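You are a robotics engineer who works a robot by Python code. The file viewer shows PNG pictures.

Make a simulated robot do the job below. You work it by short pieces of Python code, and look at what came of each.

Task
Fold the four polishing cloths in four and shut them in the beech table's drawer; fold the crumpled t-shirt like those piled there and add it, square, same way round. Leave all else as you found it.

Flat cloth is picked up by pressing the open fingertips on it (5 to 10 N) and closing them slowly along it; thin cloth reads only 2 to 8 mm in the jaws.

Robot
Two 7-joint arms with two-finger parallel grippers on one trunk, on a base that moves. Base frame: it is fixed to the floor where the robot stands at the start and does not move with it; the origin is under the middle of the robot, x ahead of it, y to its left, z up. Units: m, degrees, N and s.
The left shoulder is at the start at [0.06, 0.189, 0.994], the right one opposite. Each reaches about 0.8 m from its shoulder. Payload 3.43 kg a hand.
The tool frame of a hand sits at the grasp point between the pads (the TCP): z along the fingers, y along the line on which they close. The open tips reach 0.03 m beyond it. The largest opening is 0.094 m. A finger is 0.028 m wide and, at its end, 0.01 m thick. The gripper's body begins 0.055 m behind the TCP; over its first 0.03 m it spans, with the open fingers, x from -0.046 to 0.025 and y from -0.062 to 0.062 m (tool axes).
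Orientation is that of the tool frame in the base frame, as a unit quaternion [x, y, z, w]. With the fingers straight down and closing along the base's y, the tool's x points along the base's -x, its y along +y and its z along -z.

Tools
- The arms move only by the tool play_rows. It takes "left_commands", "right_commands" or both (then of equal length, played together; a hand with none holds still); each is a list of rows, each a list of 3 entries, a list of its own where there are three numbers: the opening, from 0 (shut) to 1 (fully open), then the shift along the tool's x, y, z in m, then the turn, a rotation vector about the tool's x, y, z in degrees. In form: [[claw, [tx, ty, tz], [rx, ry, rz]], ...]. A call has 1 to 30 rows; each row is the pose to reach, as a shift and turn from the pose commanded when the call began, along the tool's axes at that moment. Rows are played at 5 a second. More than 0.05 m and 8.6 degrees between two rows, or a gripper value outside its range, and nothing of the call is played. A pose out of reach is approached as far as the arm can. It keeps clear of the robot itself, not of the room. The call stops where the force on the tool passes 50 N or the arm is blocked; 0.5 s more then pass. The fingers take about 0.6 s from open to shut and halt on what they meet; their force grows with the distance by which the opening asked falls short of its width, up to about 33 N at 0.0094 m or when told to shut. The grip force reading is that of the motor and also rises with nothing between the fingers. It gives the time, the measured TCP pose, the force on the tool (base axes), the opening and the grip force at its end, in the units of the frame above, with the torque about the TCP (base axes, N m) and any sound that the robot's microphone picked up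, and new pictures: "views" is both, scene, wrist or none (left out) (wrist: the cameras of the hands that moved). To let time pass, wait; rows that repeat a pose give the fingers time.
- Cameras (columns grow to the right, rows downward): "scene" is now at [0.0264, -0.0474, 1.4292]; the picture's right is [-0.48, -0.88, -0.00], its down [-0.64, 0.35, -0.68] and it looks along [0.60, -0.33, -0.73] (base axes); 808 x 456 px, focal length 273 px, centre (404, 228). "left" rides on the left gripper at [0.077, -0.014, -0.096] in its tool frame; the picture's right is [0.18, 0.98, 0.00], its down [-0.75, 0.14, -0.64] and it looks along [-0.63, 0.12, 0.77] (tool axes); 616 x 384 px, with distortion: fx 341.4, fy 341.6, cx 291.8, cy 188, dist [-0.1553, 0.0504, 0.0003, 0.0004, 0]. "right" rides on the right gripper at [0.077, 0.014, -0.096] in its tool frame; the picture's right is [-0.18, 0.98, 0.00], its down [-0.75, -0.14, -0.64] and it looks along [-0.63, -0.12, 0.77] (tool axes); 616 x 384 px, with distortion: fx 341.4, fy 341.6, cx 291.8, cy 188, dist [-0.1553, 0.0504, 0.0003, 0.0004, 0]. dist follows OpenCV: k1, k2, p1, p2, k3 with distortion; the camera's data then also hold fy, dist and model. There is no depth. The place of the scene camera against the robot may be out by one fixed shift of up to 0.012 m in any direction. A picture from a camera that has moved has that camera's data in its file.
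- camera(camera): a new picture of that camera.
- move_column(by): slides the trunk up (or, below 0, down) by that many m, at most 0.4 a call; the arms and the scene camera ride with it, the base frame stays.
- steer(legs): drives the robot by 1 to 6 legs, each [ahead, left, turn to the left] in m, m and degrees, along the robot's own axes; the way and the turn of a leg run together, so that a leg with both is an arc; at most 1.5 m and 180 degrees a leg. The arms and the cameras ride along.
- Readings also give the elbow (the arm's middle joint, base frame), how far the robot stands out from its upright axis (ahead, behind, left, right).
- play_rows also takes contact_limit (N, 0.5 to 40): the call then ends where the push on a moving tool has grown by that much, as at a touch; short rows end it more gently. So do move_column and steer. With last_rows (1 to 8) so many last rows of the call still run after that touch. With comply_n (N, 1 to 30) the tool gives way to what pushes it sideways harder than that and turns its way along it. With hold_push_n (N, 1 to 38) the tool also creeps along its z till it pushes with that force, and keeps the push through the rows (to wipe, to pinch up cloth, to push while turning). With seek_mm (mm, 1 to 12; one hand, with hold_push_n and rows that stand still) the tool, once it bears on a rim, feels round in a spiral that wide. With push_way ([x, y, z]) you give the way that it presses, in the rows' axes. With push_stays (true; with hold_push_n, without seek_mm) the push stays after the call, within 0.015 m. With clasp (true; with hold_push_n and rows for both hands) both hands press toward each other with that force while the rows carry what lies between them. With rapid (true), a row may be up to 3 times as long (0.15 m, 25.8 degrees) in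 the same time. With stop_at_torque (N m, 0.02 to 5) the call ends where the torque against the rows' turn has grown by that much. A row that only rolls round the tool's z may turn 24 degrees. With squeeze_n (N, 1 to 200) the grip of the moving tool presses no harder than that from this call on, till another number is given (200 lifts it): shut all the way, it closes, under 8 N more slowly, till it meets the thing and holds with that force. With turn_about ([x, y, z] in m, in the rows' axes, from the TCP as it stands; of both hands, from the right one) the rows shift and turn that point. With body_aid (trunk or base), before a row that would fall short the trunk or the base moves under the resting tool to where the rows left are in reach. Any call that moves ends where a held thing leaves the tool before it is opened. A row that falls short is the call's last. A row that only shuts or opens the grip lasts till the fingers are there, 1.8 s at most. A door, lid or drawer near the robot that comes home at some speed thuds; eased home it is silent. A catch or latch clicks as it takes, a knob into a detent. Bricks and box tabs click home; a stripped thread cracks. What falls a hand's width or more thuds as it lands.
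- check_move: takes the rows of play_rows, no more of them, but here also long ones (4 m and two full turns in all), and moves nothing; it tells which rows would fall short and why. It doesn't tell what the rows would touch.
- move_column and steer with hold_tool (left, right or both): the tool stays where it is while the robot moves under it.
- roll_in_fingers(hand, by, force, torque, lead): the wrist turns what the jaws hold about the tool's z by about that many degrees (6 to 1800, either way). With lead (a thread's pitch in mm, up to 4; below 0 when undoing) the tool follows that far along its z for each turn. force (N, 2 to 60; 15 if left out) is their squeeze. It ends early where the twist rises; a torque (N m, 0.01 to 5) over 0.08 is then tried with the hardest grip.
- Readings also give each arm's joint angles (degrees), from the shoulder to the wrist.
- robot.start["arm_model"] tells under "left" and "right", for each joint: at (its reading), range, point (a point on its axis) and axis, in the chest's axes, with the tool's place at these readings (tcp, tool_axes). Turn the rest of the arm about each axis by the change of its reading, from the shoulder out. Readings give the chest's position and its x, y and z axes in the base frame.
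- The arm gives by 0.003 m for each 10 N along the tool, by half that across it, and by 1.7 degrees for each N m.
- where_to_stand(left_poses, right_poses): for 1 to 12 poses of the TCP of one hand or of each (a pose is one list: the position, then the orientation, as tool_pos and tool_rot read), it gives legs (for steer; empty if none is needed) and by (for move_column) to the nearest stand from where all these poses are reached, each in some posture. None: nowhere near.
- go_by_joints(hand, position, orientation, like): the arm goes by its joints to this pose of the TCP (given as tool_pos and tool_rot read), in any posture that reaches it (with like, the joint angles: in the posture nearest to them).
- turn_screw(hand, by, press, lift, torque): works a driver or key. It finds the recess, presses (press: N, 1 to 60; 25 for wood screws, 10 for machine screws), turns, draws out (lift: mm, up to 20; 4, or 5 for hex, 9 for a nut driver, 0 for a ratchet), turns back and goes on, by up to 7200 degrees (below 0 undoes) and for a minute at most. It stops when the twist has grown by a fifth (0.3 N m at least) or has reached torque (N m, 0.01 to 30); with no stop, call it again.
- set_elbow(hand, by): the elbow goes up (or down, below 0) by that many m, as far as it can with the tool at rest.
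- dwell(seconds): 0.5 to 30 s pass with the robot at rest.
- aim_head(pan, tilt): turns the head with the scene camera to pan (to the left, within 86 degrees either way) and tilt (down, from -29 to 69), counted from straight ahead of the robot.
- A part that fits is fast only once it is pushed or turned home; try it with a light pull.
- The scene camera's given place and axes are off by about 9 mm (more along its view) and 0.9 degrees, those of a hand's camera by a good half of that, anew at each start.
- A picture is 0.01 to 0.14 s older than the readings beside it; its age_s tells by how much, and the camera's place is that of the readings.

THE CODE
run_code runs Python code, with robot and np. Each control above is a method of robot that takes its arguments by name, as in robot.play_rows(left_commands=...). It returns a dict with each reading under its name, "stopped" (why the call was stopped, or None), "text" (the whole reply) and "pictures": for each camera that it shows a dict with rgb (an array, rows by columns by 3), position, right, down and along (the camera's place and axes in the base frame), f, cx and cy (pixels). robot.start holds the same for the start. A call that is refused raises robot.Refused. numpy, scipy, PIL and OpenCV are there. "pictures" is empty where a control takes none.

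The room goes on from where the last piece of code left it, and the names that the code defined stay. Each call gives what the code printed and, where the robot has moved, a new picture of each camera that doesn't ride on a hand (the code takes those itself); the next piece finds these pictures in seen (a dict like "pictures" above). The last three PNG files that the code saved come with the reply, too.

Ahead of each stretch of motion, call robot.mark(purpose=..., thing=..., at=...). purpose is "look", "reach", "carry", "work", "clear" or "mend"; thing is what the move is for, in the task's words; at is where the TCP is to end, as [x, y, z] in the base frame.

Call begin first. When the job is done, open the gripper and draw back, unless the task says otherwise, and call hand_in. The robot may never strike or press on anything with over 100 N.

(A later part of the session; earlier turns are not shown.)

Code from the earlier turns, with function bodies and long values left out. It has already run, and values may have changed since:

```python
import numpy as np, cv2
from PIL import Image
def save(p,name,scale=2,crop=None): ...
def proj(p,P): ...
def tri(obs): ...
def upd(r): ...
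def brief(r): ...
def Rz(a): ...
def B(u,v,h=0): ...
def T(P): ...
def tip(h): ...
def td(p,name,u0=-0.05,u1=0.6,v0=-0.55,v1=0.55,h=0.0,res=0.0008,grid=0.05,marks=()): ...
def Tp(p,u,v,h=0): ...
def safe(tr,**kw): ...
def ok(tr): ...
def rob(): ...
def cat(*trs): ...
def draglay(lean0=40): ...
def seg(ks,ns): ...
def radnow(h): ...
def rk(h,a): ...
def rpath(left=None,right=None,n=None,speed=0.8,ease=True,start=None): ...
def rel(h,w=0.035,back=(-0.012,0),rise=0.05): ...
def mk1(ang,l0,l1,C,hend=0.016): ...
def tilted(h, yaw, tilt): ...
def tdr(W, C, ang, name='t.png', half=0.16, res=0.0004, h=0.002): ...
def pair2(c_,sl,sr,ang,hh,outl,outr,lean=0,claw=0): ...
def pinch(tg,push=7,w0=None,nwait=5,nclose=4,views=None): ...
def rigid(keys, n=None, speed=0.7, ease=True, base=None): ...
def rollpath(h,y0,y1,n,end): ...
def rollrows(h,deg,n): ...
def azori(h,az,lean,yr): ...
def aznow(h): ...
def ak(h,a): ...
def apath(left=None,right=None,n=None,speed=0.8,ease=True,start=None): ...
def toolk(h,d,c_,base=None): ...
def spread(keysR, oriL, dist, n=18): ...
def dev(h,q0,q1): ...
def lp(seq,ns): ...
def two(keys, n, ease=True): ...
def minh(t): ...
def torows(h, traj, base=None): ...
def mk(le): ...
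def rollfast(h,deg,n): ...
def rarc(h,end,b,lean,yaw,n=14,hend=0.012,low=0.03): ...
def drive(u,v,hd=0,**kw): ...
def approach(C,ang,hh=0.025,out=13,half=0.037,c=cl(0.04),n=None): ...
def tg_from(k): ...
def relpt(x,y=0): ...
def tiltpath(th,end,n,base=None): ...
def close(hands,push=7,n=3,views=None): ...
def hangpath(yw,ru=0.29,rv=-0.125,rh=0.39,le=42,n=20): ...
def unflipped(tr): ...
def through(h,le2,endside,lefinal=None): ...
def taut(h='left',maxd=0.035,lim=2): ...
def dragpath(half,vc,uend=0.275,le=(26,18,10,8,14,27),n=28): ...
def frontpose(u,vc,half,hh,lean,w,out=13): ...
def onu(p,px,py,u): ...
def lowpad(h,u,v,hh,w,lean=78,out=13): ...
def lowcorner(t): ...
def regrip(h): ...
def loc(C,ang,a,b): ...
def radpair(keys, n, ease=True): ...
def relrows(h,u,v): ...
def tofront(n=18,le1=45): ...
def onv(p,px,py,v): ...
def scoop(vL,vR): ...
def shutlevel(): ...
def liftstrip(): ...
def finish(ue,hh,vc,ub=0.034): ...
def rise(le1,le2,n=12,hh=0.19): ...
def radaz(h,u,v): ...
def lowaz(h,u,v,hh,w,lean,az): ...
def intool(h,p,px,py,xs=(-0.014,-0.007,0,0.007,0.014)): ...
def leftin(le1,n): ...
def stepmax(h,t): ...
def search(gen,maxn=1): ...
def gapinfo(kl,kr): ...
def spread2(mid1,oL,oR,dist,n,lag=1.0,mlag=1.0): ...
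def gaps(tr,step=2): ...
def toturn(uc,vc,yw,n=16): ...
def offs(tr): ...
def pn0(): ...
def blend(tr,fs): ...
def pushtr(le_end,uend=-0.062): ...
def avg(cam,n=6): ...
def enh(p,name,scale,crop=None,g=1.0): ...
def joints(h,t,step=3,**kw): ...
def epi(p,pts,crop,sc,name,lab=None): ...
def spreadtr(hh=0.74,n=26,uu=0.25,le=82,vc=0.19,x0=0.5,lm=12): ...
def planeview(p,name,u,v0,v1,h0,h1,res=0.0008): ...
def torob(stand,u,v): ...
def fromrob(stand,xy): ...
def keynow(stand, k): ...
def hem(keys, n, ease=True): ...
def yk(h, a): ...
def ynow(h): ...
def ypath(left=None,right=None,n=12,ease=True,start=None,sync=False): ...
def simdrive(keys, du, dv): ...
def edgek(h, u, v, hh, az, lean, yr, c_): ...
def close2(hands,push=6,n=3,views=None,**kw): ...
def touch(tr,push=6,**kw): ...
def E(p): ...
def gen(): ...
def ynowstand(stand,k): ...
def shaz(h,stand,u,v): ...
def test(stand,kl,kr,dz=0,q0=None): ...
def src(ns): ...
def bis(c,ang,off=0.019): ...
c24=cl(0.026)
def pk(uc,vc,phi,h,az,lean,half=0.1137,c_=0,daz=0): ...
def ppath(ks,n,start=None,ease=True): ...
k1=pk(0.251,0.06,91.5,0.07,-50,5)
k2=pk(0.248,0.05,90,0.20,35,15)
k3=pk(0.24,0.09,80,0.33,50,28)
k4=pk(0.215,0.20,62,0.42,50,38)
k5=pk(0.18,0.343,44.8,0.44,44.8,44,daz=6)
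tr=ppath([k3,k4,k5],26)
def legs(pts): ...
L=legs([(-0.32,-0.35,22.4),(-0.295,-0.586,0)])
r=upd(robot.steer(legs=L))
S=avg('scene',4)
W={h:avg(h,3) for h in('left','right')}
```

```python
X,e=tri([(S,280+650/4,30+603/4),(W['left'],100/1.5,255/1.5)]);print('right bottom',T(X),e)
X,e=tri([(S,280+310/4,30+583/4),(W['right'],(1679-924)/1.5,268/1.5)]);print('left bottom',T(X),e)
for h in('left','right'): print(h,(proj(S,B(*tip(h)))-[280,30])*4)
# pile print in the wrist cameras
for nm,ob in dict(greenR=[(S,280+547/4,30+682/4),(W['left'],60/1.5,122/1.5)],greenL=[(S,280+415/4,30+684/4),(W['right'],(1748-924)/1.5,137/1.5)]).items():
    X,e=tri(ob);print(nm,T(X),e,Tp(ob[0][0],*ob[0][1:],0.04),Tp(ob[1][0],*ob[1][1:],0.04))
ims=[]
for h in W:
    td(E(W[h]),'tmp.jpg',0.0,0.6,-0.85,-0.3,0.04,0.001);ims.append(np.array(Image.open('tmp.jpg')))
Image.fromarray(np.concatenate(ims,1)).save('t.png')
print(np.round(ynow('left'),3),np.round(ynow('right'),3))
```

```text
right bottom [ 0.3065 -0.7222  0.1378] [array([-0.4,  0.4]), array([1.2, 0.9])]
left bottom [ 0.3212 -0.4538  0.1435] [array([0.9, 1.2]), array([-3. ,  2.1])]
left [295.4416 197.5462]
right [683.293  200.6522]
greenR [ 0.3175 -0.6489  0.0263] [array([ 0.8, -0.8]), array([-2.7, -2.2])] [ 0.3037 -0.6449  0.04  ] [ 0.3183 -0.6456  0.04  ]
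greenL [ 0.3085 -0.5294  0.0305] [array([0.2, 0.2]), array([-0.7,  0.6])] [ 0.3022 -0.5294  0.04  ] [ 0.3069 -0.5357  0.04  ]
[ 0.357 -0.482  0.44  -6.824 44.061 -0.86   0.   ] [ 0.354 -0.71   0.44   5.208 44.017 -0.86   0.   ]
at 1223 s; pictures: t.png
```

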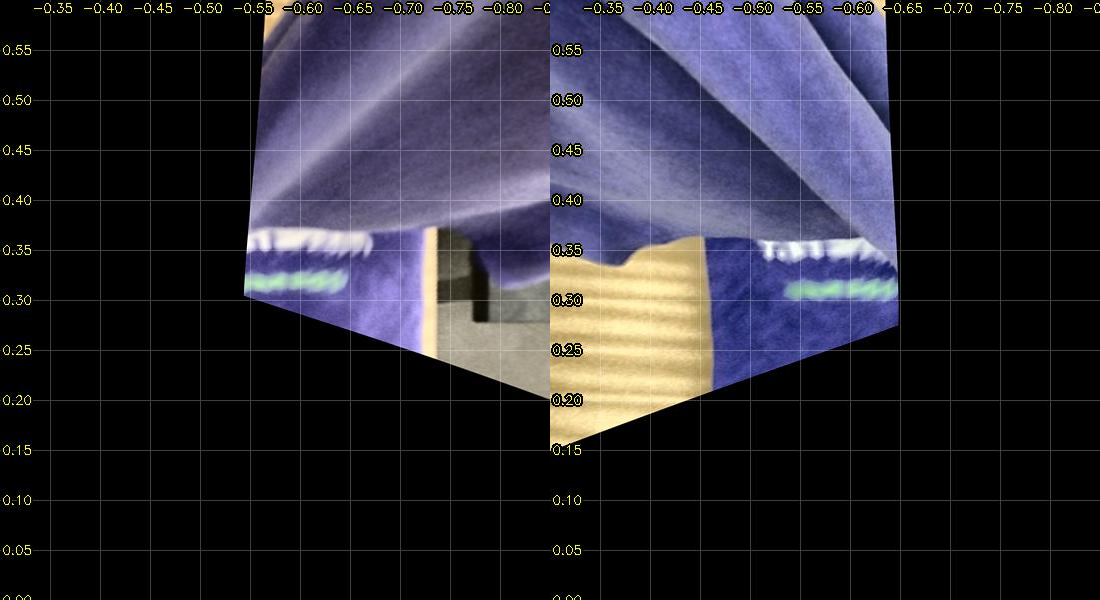

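```python
VC=-0.587
def lk(u,h_,lean,c_=0,half=0.1137,vc=None):
    vc=VC if vc is None else vc
    return [u,vc+half,h_,radaz('left',u,vc+half),lean,0,c_],[u,vc-half,h_,radaz('right',u,vc-half),lean,0,c_]
for le in(52,56,60):
    A1=[lk(0.44,0.425,50),lk(0.51,0.385,le),lk(0.525,0.328,le)]
    t1=ppath(A1,12);print(le,ok(t1)[1][:200],joints('left',t1['left'],3)[-2:],joints('right',t1['right'],3)[-1])
A2=[lk(0.44,0.312,52),lk(0.37,0.268,50),lk(0.29,0.195,48),lk(0.21,0.115,46),lk(0.157,0.058,46)]
t2=ppath(A2,18,start=dict(zip(('left','right'),A1[-1])))
tt=cat(t1,t2);print(ok(tt)[1][:300]);print(gaps(tt,2)[0]);print([x[:2] for x in joints('left',tt['left'],2)]);print(minh(tt['left']))
```

```text
52 every row is in reach [(9, [-5, 61, -1, 39, 0, 29, -84], np.float64(0.0), np.float64(0.0)), (11, [-5, 65, -1, 37, 0, 27, -84], np.float64(0.0), np.float64(0.0))] (11, [-6, 66, 3, 30, 0, 30, -84], np.float64(0.0), np.float64(0.0))
56 every row is in reach [(9, [-5, 56, 3, 45, 0, 19, -84], np.float64(0.0), np.float64(0.0)), (11, [-5, 60, 3, 43, 0, 18, -84], np.float64(0.0), np.float64(0.0))] (11, [-6, 60, 9, 36, 0, 20, -84], np.float64(0.0), np.float64(0.0))
60 every row is in reach [(9, [-5, 53, 6, 50, 0, 11, -84], np.float64(0.0), np.float64(0.0)), (11, [-5, 57, 6, 48, 0, 9, -84], np.float64(0.0), np.float64(0.0))] (11, [-6, 56, 13, 40, 0, 11, -84], np.float64(0.0), np.float64(0.0))
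every row is in reach
[0.149, 0.148, 0.148, 0.151, 0.156, 0.154, 0.157, 0.144, 0.153, 0.146, 0.157, 0.153, 0.153, 0.162, 0.159]
[(0, [-8, 22, 9, 76, -2, 28, -81]), (2, [-7, 28, 8, 70, -1, 27, -82]), (4, [-6, 36, 6, 62, 0, 25, -84]), (6, [-5, 43, 7, 57, 0, 17, -84]), (8, [-5, 51, 6, 50, 0, 12, -84]), (10, [-5, 55, 7, 48, 0, 10, -84]), (12, [-5, 52, 10, 53, 0, 7, -84]), (14, [-6, 42, 14, 64, 0, 5, -84]), (16, [-6, 32, 23, 73, 3, 1, -87]), (18, [-7, 25, 29, 84, 0, -8, -83]), (20, [-7, 21, 35, 92, 0, -17, -82]), (22, [-8, 20, 41, 98, 0, -27, -81]), (24, [-9, 21, 47, 102, 0, -36, -81]), (26, [-9, 24, 52, 103, 0, -45, -80]), (28, [-10, 27, 57, 102, 0, -53, -79]), (29, [-10, 29, 59, 102, 0, -56, -79])]
[0.07  0.048]
at 1223 s; pictures: scene
```

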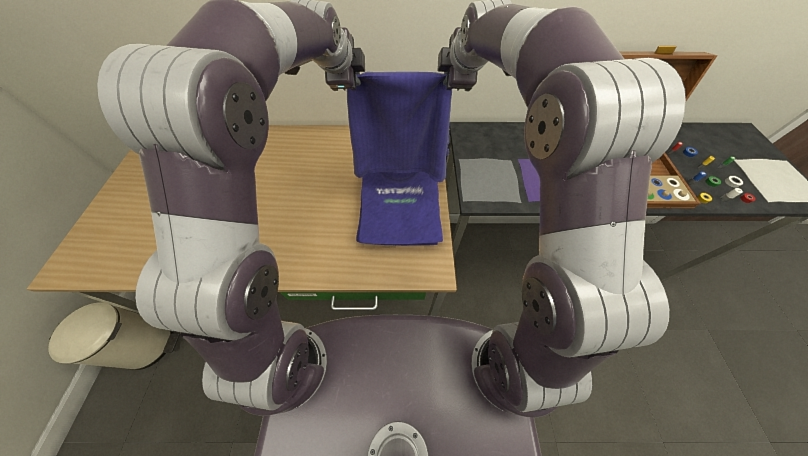

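```python
A1=[lk(0.44,0.432,49),lk(0.505,0.405,53),lk(0.522,0.375,54),lk(0.522,0.338,54)]
t1=ppath(A1,16);r=safe(t1)
S=avg('scene',4);W={h:avg(h,3) for h in('left','right')}
save(np.concatenate([enh(W[h],None,1) for h in W],1),'w.png',1.5);save(E(S),'s.png',5,(300,60,500,270))
```

```text
t=1227.3 stop=None 
 left p=[ 1.1041 -0.5427  1.1577] F=[0.3, -0.5, -0.7] w=0.0073 g=13.2 q=[-5.2, 59.0, 3.2, 41.4, -0.4, 22.3, -83.9]
 right p=[ 1.0849 -0.7732  1.1575] F=[-0.3, 0.6, -0.4] w=0.0073 g=16.0 q=[-6.4, 59.2, 7.7, 34.0, -1.0, 25.1, -83.5] 
 base [0.3031, -0.5897, -5.2] chest [0.3092, -0.5894, 1.1856] out [0.83, 0.26, 0.26, 0.27] left joints allow a turn about the tool's z of: [90.0, -250.0] right joints allow a turn about the tool's z of: [250.0, -90.0]
tips [ 0.522  -0.4723  0.338 ] [ 0.5229 -0.699   0.3378]
at 1228 s; pictures: scene, w.png, s.png
```

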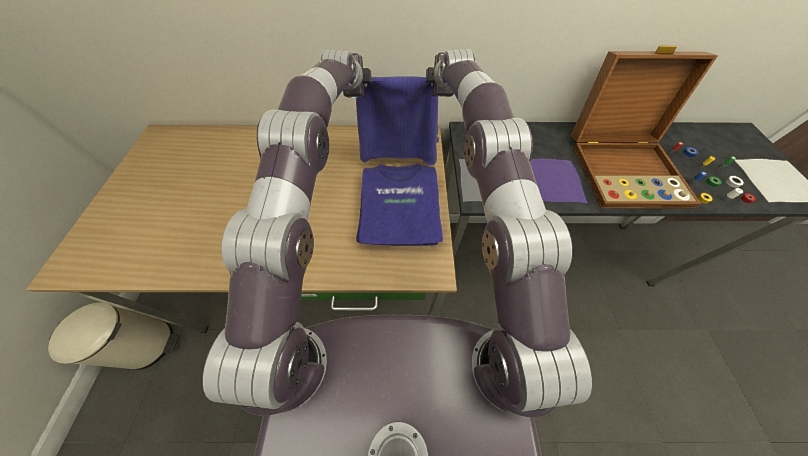

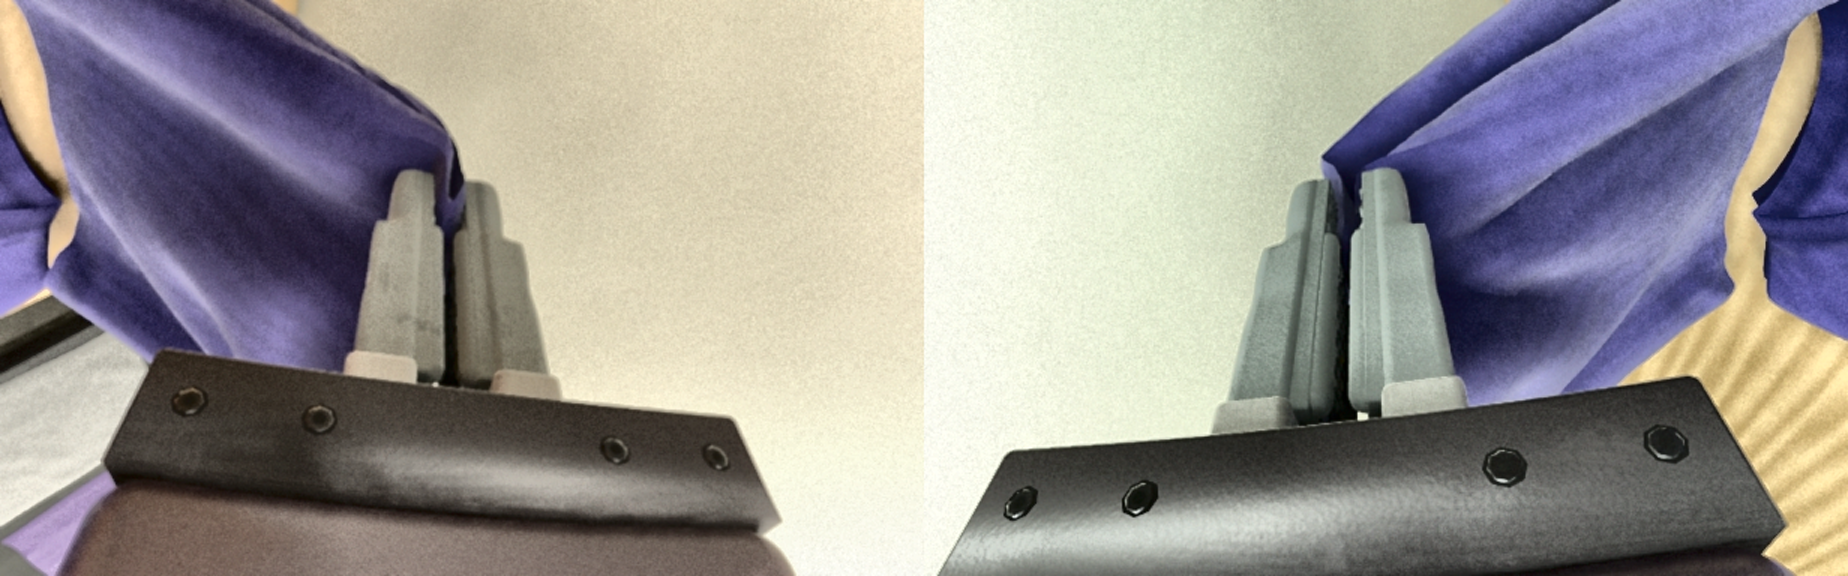

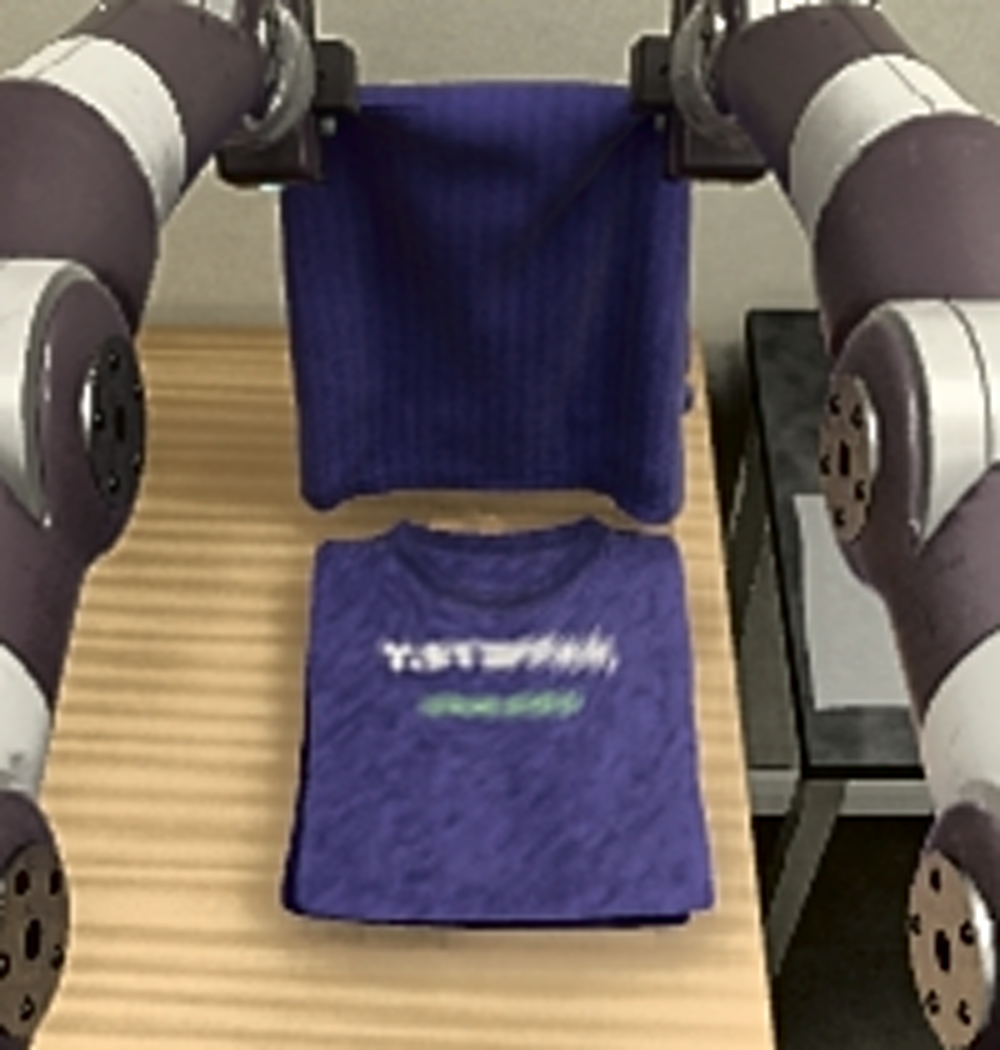

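```python
VC=-0.589
A2=[lk(0.508,0.320,54),lk(0.44,0.305,52),lk(0.36,0.255,50)]
t2=ppath(A2,14);r=safe(t2)
S=avg('scene',4);W={h:avg(h,3) for h in('left','right')}
save(np.concatenate([enh(W[h],None,1) for h in W],1),'w.png',1.5);save(E(S),'s.png',5,(300,60,500,270))
```

```text
t=1231.6 stop=None 
 left p=[ 0.9452 -0.5304  1.0755] F=[0.6, -0.9, -0.6] w=0.0073 g=13.3 q=[-6.9, 7.5, 67.0, 54.6, 1.0, 0.7, -83.6]
 right p=[ 0.924  -0.7635  1.0755] F=[-1.0, 1.0, 0.2] w=0.0073 g=15.8 q=[-7.5, 9.6, 62.8, 57.9, -3.2, -0.6, -79.8] 
 base [0.3032, -0.5897, -5.2] chest [0.3087, -0.5895, 1.1858] out [0.66, 0.26, 0.26, 0.27] left joints allow a turn about the tool's z of: [90.0, -360.0] right joints allow a turn about the tool's z of: [250.0, -250.0]
tips [ 0.3613 -0.4745  0.2542] [ 0.3606 -0.7028  0.2543]
at 1232 s; pictures: scene, w.png, s.png
```

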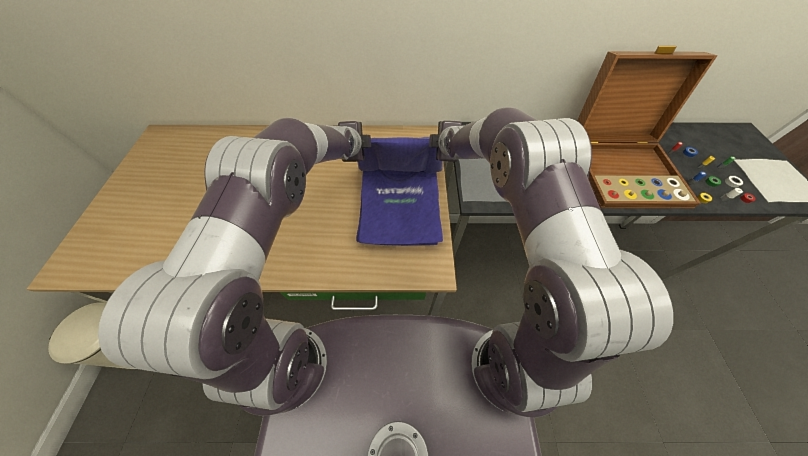

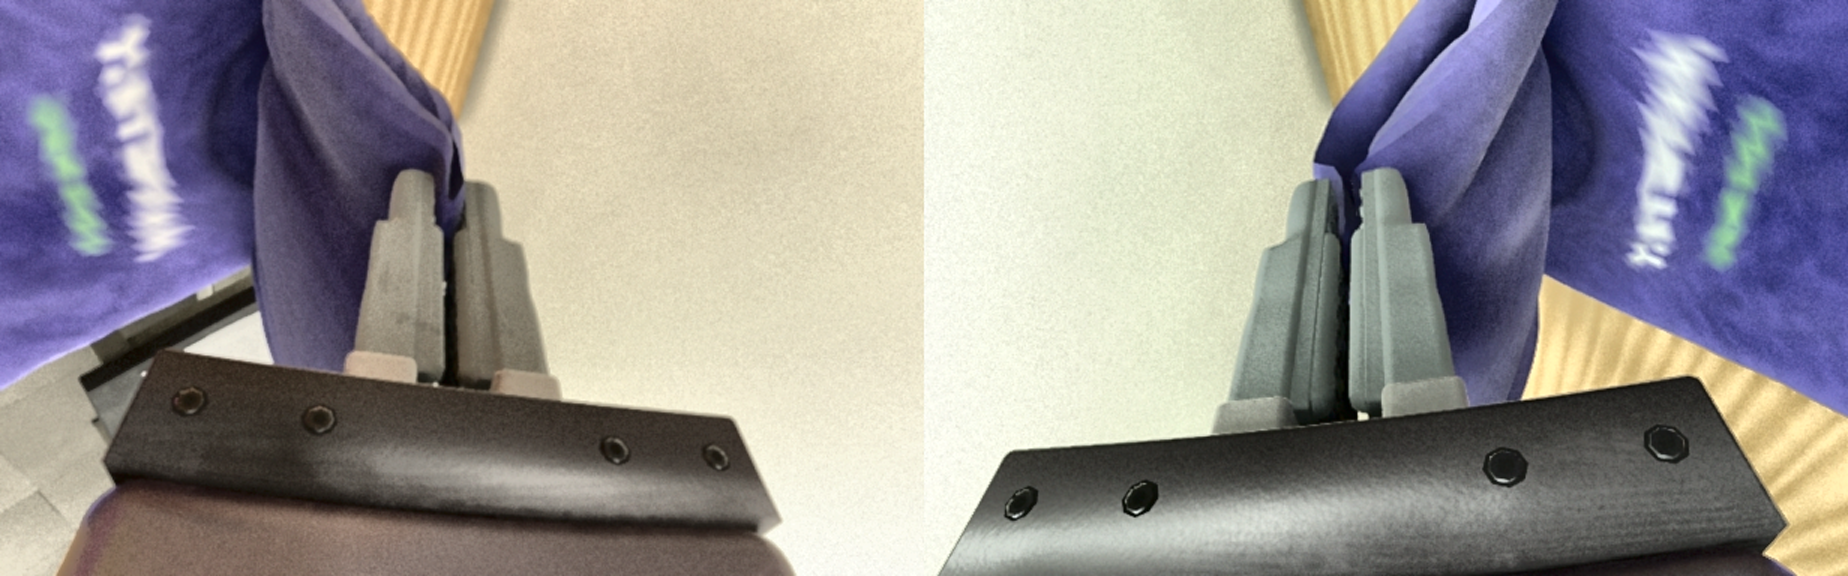

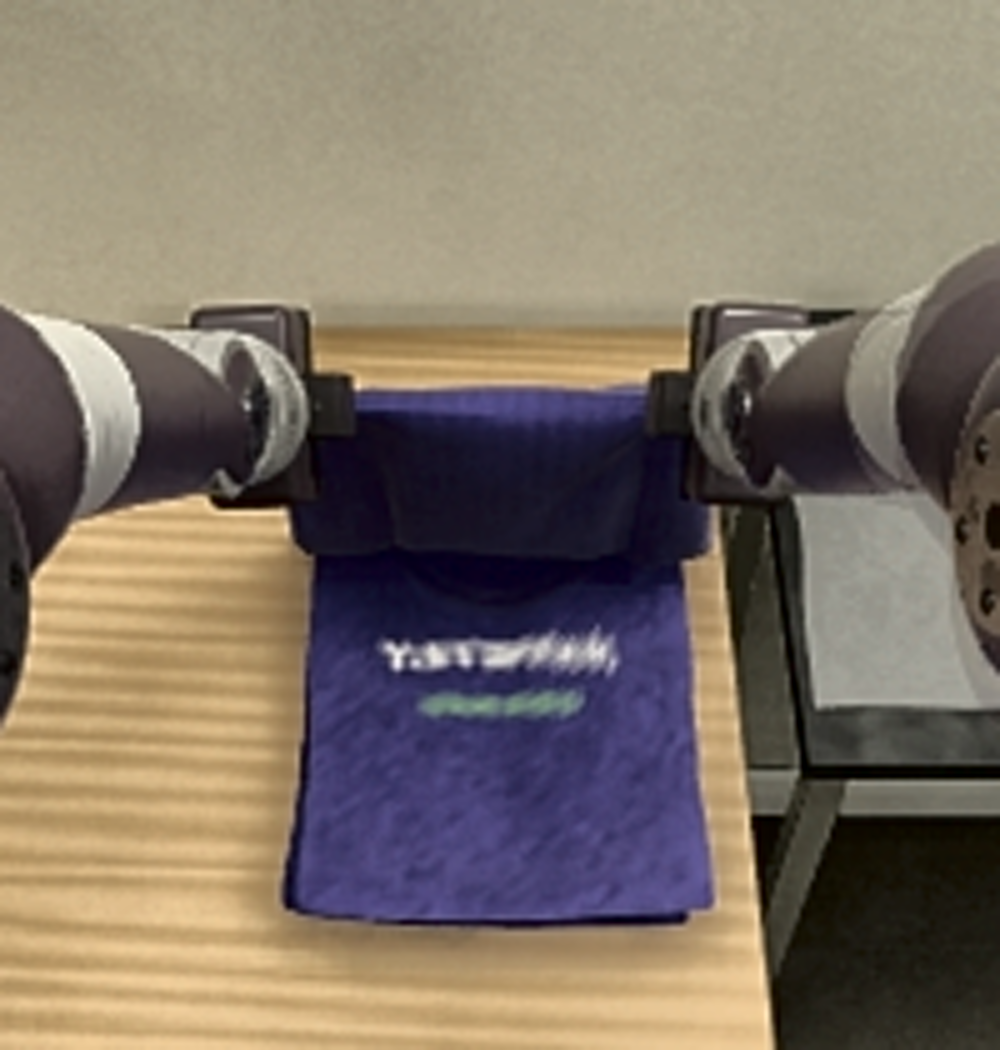

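```python
A3=[lk(0.285,0.187,48),lk(0.225,0.125,47),lk(0.19,0.085,47)]
t3=ppath(A3,14);print(joints('left',t3['left'],2));r=safe(t3)
S=avg('scene',4);W={h:avg(h,3) for h in('left','right')}
save(np.concatenate([enh(W[h],None,1) for h in W],1),'w.png',1.5);save(E(S),'s.png',6,(320,130,480,280))
td(E(S),'t.png',0.0,0.6,-0.85,-0.3,0.05,0.0006)
```

```text
[(0, [-7, 7, 66, 58, 4, -2, -86], np.float64(0.0), np.float64(0.0)), (2, [-7, 4, 70, 62, 0, -6, -83], np.float64(0.0), np.float64(0.0)), (4, [-8, 1, 74, 66, 0, -10, -82], np.float64(0.0), np.float64(0.0)), (6, [-8, -1, 79, 70, 0, -16, -81], np.float64(0.0), np.float64(0.0)), (8, [-9, -2, 83, 73, 0, -22, -81], np.float64(0.0), np.float64(0.0)), (10, [-9, -1, 86, 75, 0, -27, -80], np.float64(0.0), np.float64(0.0)), (12, [-10, 1, 89, 76, 0, -33, -80], np.float64(0.0), np.float64(0.0)), (13, [-10, 2, 90, 76, 0, -35, -79], np.float64(0.0), np.float64(0.0))]
t=1235.7 stop=None 
 left p=[ 0.7749 -0.5154  0.9072] F=[0.9, -1.1, -0.2] w=0.0073 g=13.0 q=[-9.7, 6.2, 84.2, 80.1, -1.1, -37.9, -78.9]
 right p=[ 0.7543 -0.7491  0.9075] F=[-0.2, 0.9, 0.0] w=0.0073 g=15.7 q=[-10.1, 8.3, 81.6, 81.5, -0.7, -38.8, -80.0] 
 base [0.3031, -0.5897, -5.2] chest [0.3073, -0.5892, 1.1864] out [0.49, 0.26, 0.26, 0.27] left joints allow a turn about the tool's z of: [90.0, -250.0] right joints allow a turn about the tool's z of: [250.0, -90.0]
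tips [ 0.1892 -0.4757  0.0848] [ 0.1891 -0.7022  0.0851]
at 1236 s; pictures: scene, w.png, s.png, t.png
```

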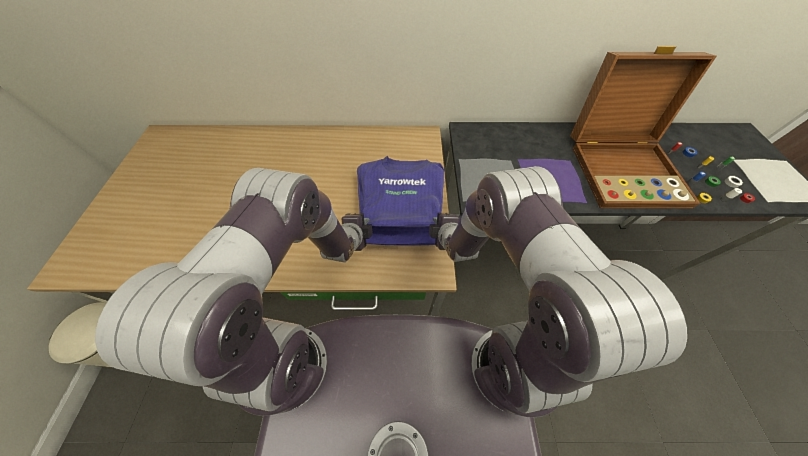

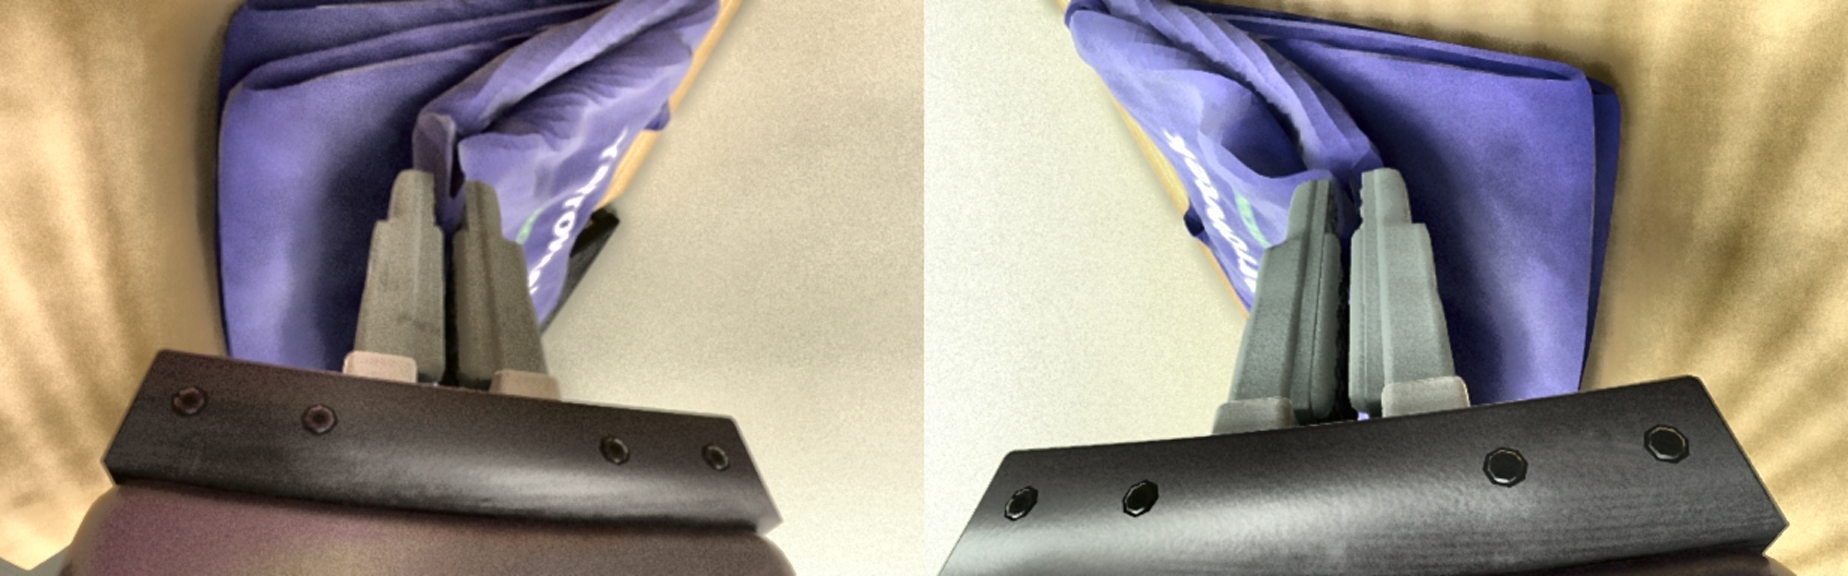

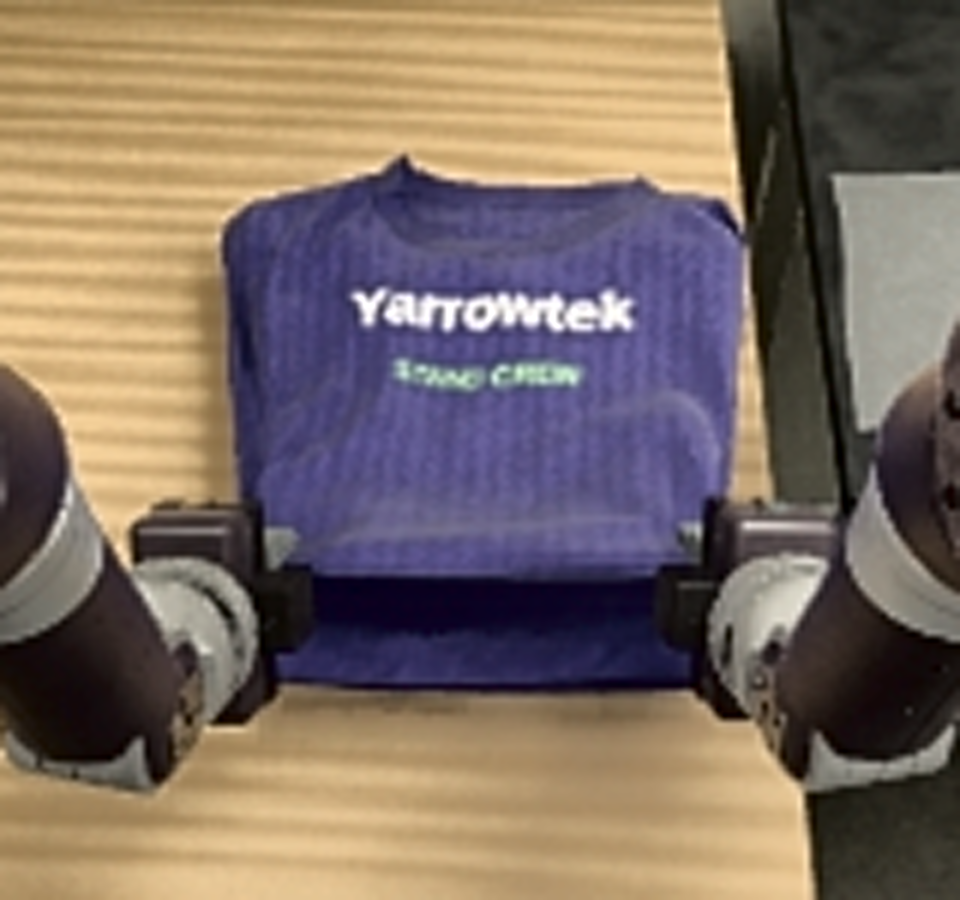

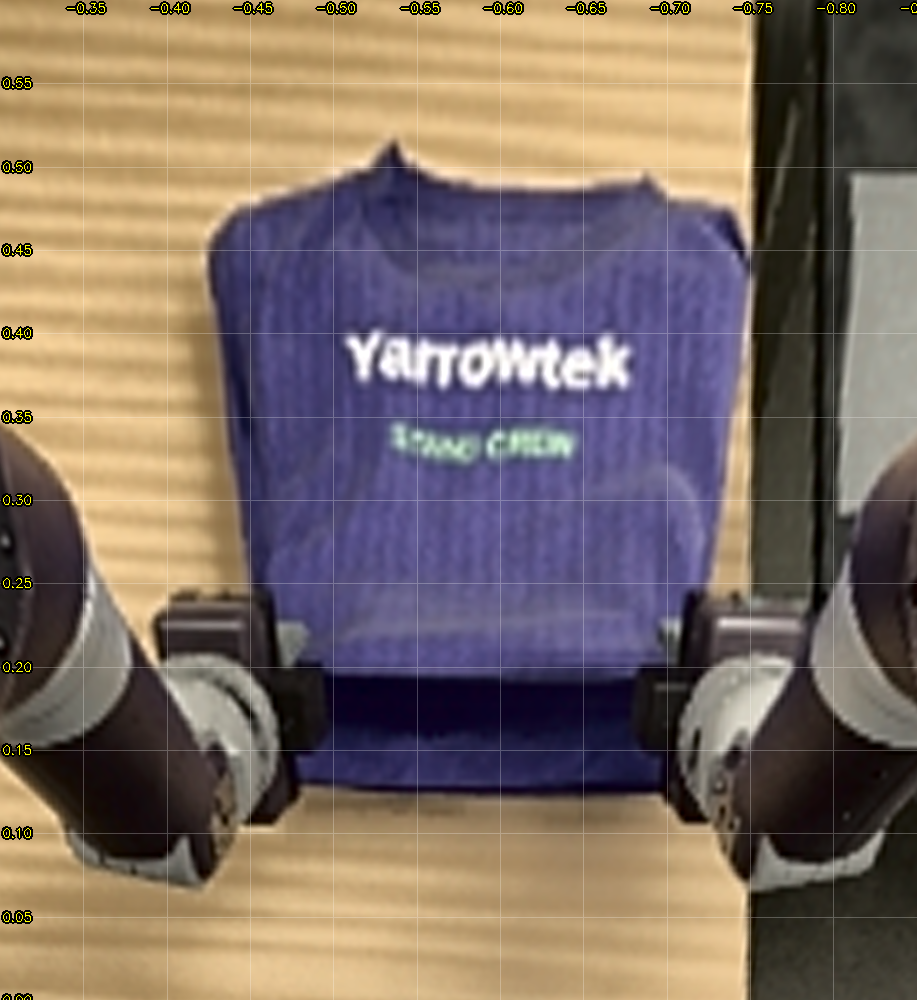

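```python
for nm,ob in dict(L=[(S,300+297/5,60+905/5),(W['left'],236/1.5,90/1.5)],R=[(S,300+712/5,60+905/5),(W['right'],(1586-924)/1.5,72/1.5)]).items():
    X,e=tri(ob);print(nm,T(X),e,[Tp(ob[1][0],*ob[1][1:],h_) for h_ in(0.03,0.04)])
for nm,ob in dict(Y=[(S,320+358/6,130+297/6),(W['left'],625/1.5,130/1.5)],k=[(S,320+630/6,130+300/6),(W['right'],(1168-924)/1.5,138/1.5)]).items():
    X,e=tri(ob);print(nm,T(X),e)
```

```text
L [ 0.1489 -0.456   0.0379] [array([ 0. , -1.2]), array([-9.7, -0.4])] [array([ 0.1574, -0.4624,  0.03  ]), array([ 0.152 , -0.4559,  0.04  ])]
R [ 0.1491 -0.7244  0.0275] [array([-0. , -0.2]), array([ 1.5, -0.1])] [array([ 0.1485, -0.7256,  0.03  ]), array([ 0.1437, -0.7313,  0.04  ])]
Y [ 0.3788 -0.5129  0.068 ] [array([-0.5, -0.5]), array([-2.5,  1.2])]
k [ 0.366  -0.6736  0.0741] [array([-0.4,  0.4]), array([-2.3, -1.1])]
at 1236 s; pictures: none, as the robot has not moved
```

```python
VC=-0.590
A4=[lk(0.160,0.066,47),lk(0.156,0.054,47)]
t4=ppath(A4,7);r=safe(t4)
S=avg('scene',4);W={h:avg(h,3) for h in('left','right')}
save(np.concatenate([enh(W[h],None,1) for h in W],1),'w.png',1.5)
td(E(S),'t.png',0.0,0.6,-0.85,-0.3,0.06,0.0006)
```

```text
t=1238.4 stop=None 
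 left p=[ 0.7422 -0.5136  0.8766] F=[0.8, -1.1, 1.2] w=0.0076 g=13.7 q=[-11.0, 12.5, 85.7, 81.2, -0.1, -46.4, -78.4]
 right p=[ 0.7214 -0.7477  0.8768] F=[0.4, 1.2, 0.8] w=0.0073 g=16.5 q=[-11.3, 11.5, 87.4, 79.6, 1.0, -45.4, -80.0] 
 base [0.3031, -0.5897, -5.2] chest [0.3068, -0.5893, 1.1897] out [0.46, 0.26, 0.27, 0.27] left joints allow a turn about the tool's z of: [90.0, -250.0] right joints allow a turn about the tool's z of: [250.0, -90.0]
tips [ 0.1563 -0.4769  0.0541] [ 0.1561 -0.7038  0.0543]
at 1240 s; pictures: scene, w.png, t.png
```

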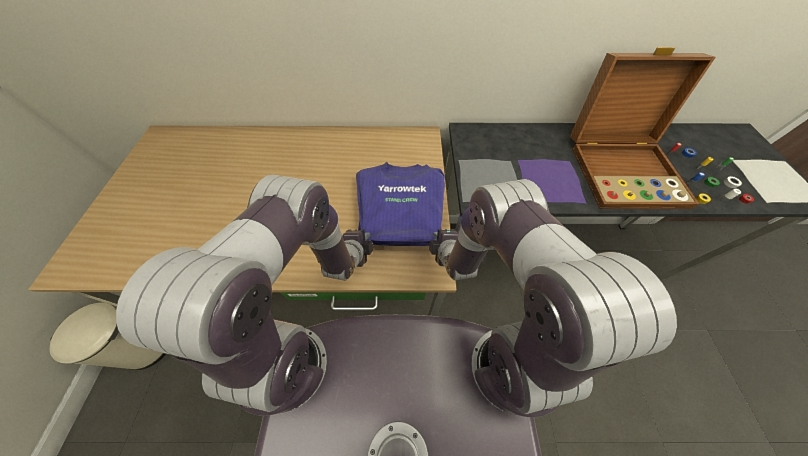

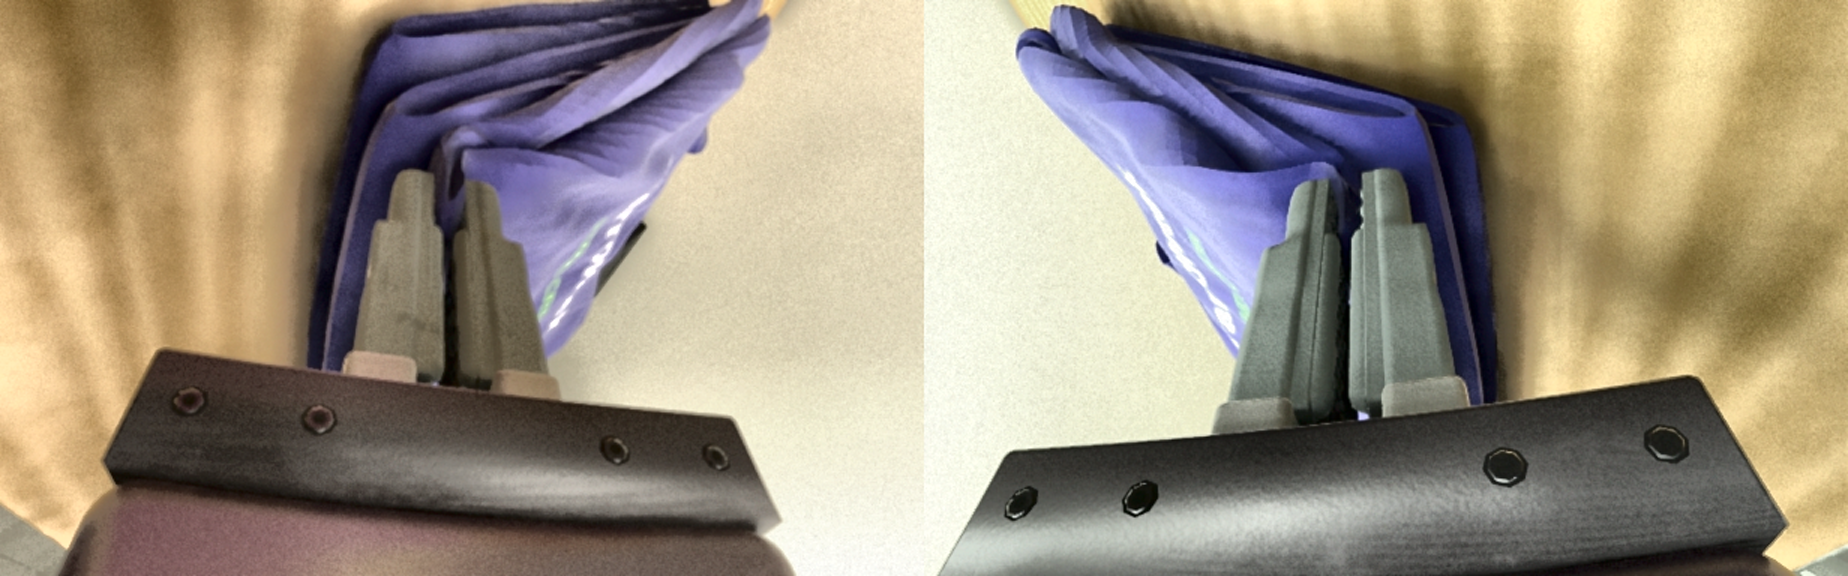

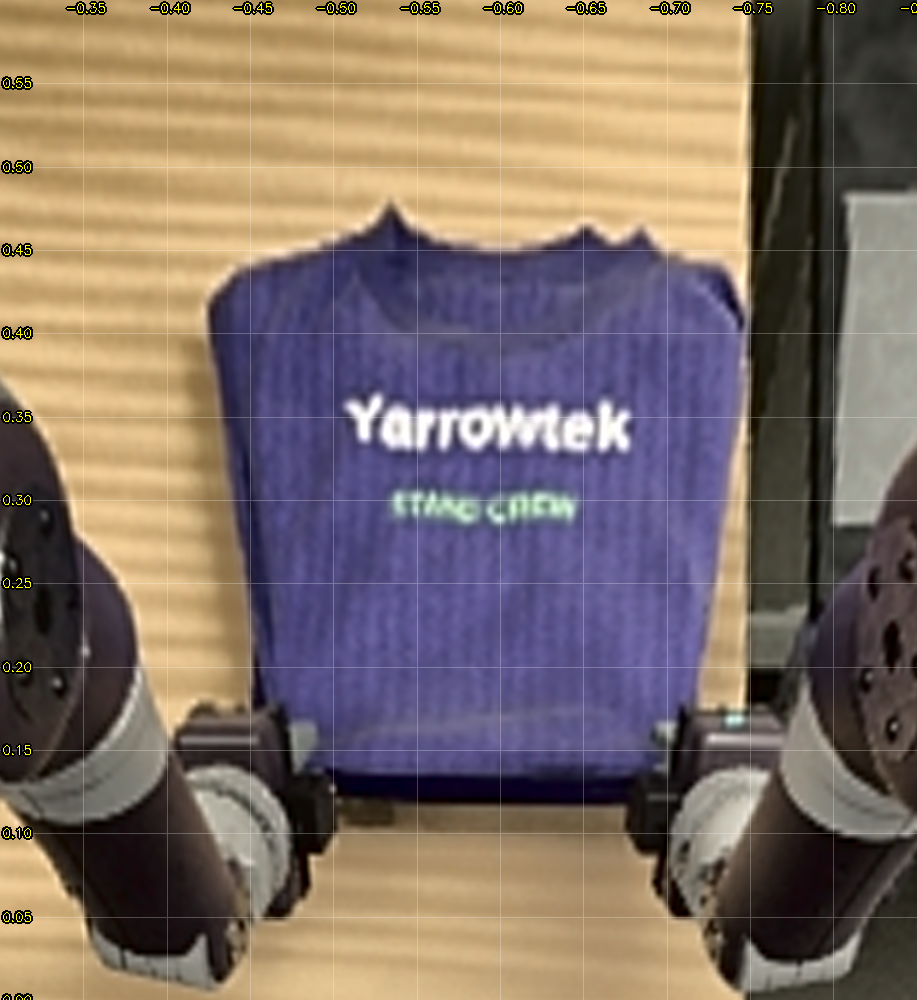

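```python
robot.mark(purpose='clear',thing="folded t-shirt on the pile",at=list(map(float,B(0.11,-0.476,0.10))))
s0=lk(0.156,0.055,47,c24)
t2={'left':[yk('left',s0[0])]*2,'right':[yk('right',s0[1])]*2}
t3=ppath([lk(0.122,0.055,46,c24),lk(0.108,0.085,42,c24,half=0.125)],7,start=dict(zip(('left','right'),s0)))
tr=cat(t2,t3);print(gaps(tr,2));r=safe(tr)
S=avg('scene',6);W={h:avg(h,3) for h in('left','right')}
save(np.concatenate([enh(W[h],None,1) for h in W],1),'w.png',1.5)
td(E(S),'t.png',0.0,0.6,-0.85,-0.3,0.055,0.0006)
```

```text
([0.16, 0.16, 0.16, 0.175, 0.183], array([-11.,   1.,  83.,  99.,   0., -44., -79.]), array([-10.,  -0.,  84.,  97.,  -0., -43., -80.]))
t=1242.0 stop=None 
 left p=[ 0.6969 -0.4971  0.9094] F=[0.7, -0.8, 0.1] w=0.0248 g=0.0 q=[-10.2, -0.7, 83.8, 98.3, -0.8, -43.5, -78.4]
 right p=[ 0.6733 -0.7545  0.9092] F=[-0.4, 0.7, 0.2] w=0.0244 g=0.1 q=[-10.3, -2.1, 85.3, 96.9, -0.5, -42.2, -80.0] 
 base [0.3031, -0.5897, -5.2] chest [0.3064, -0.5893, 1.1897] out [0.42, 0.26, 0.26, 0.27] left joints allow a turn about the tool's z of: [90.0, -250.0] right joints allow a turn about the tool's z of: [250.0, -90.0]
tips [ 0.1079 -0.4641  0.0851] [ 0.1069 -0.7149  0.0849]
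at 1242 s; pictures: scene, w.png, t.png
```

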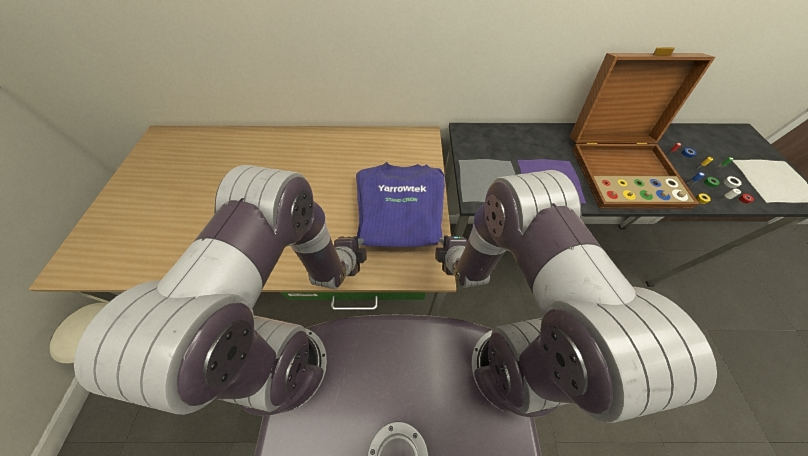

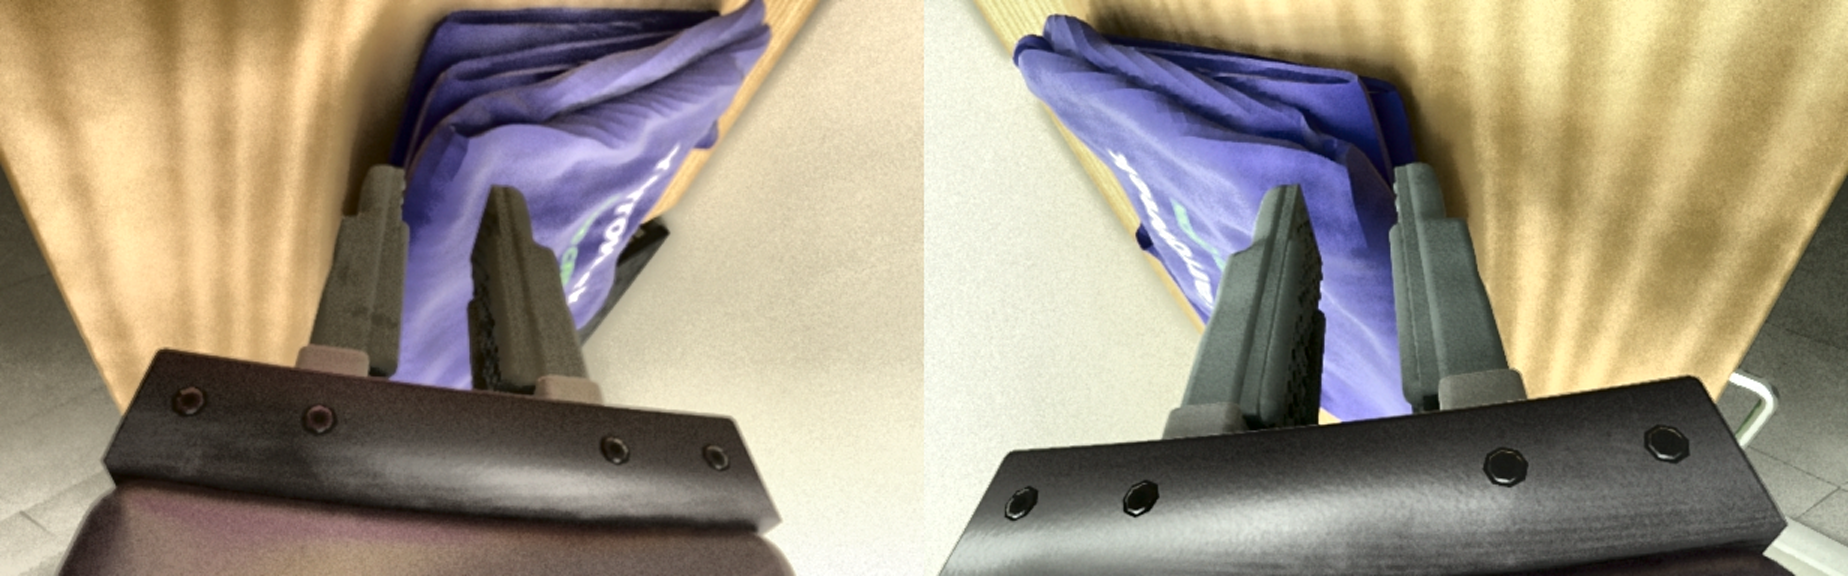

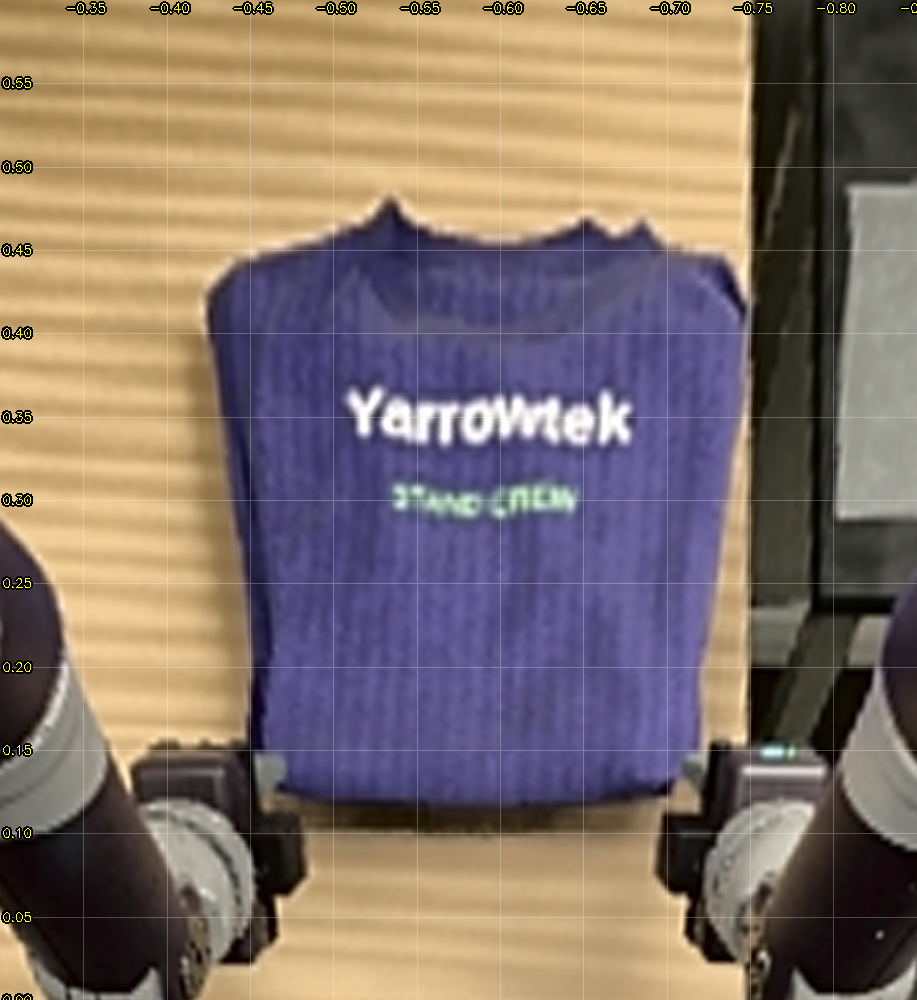

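```python
W={h:avg(h,8) for h in('left','right')}
a=enh(W['left'],None,4,(270,0,540,160));b=enh(W['right'],None,4,(40,0,330,160))
Image.fromarray(np.concatenate([np.pad(a,((0,0),(0,b.shape[1]-a.shape[1]),(0,0))),b],0)).save('w.png')
S=avg('scene',10);enh(S,'s.png',9,(345,150,460,255))
```

```text
at 1242 s; pictures: w.png, s.png
```

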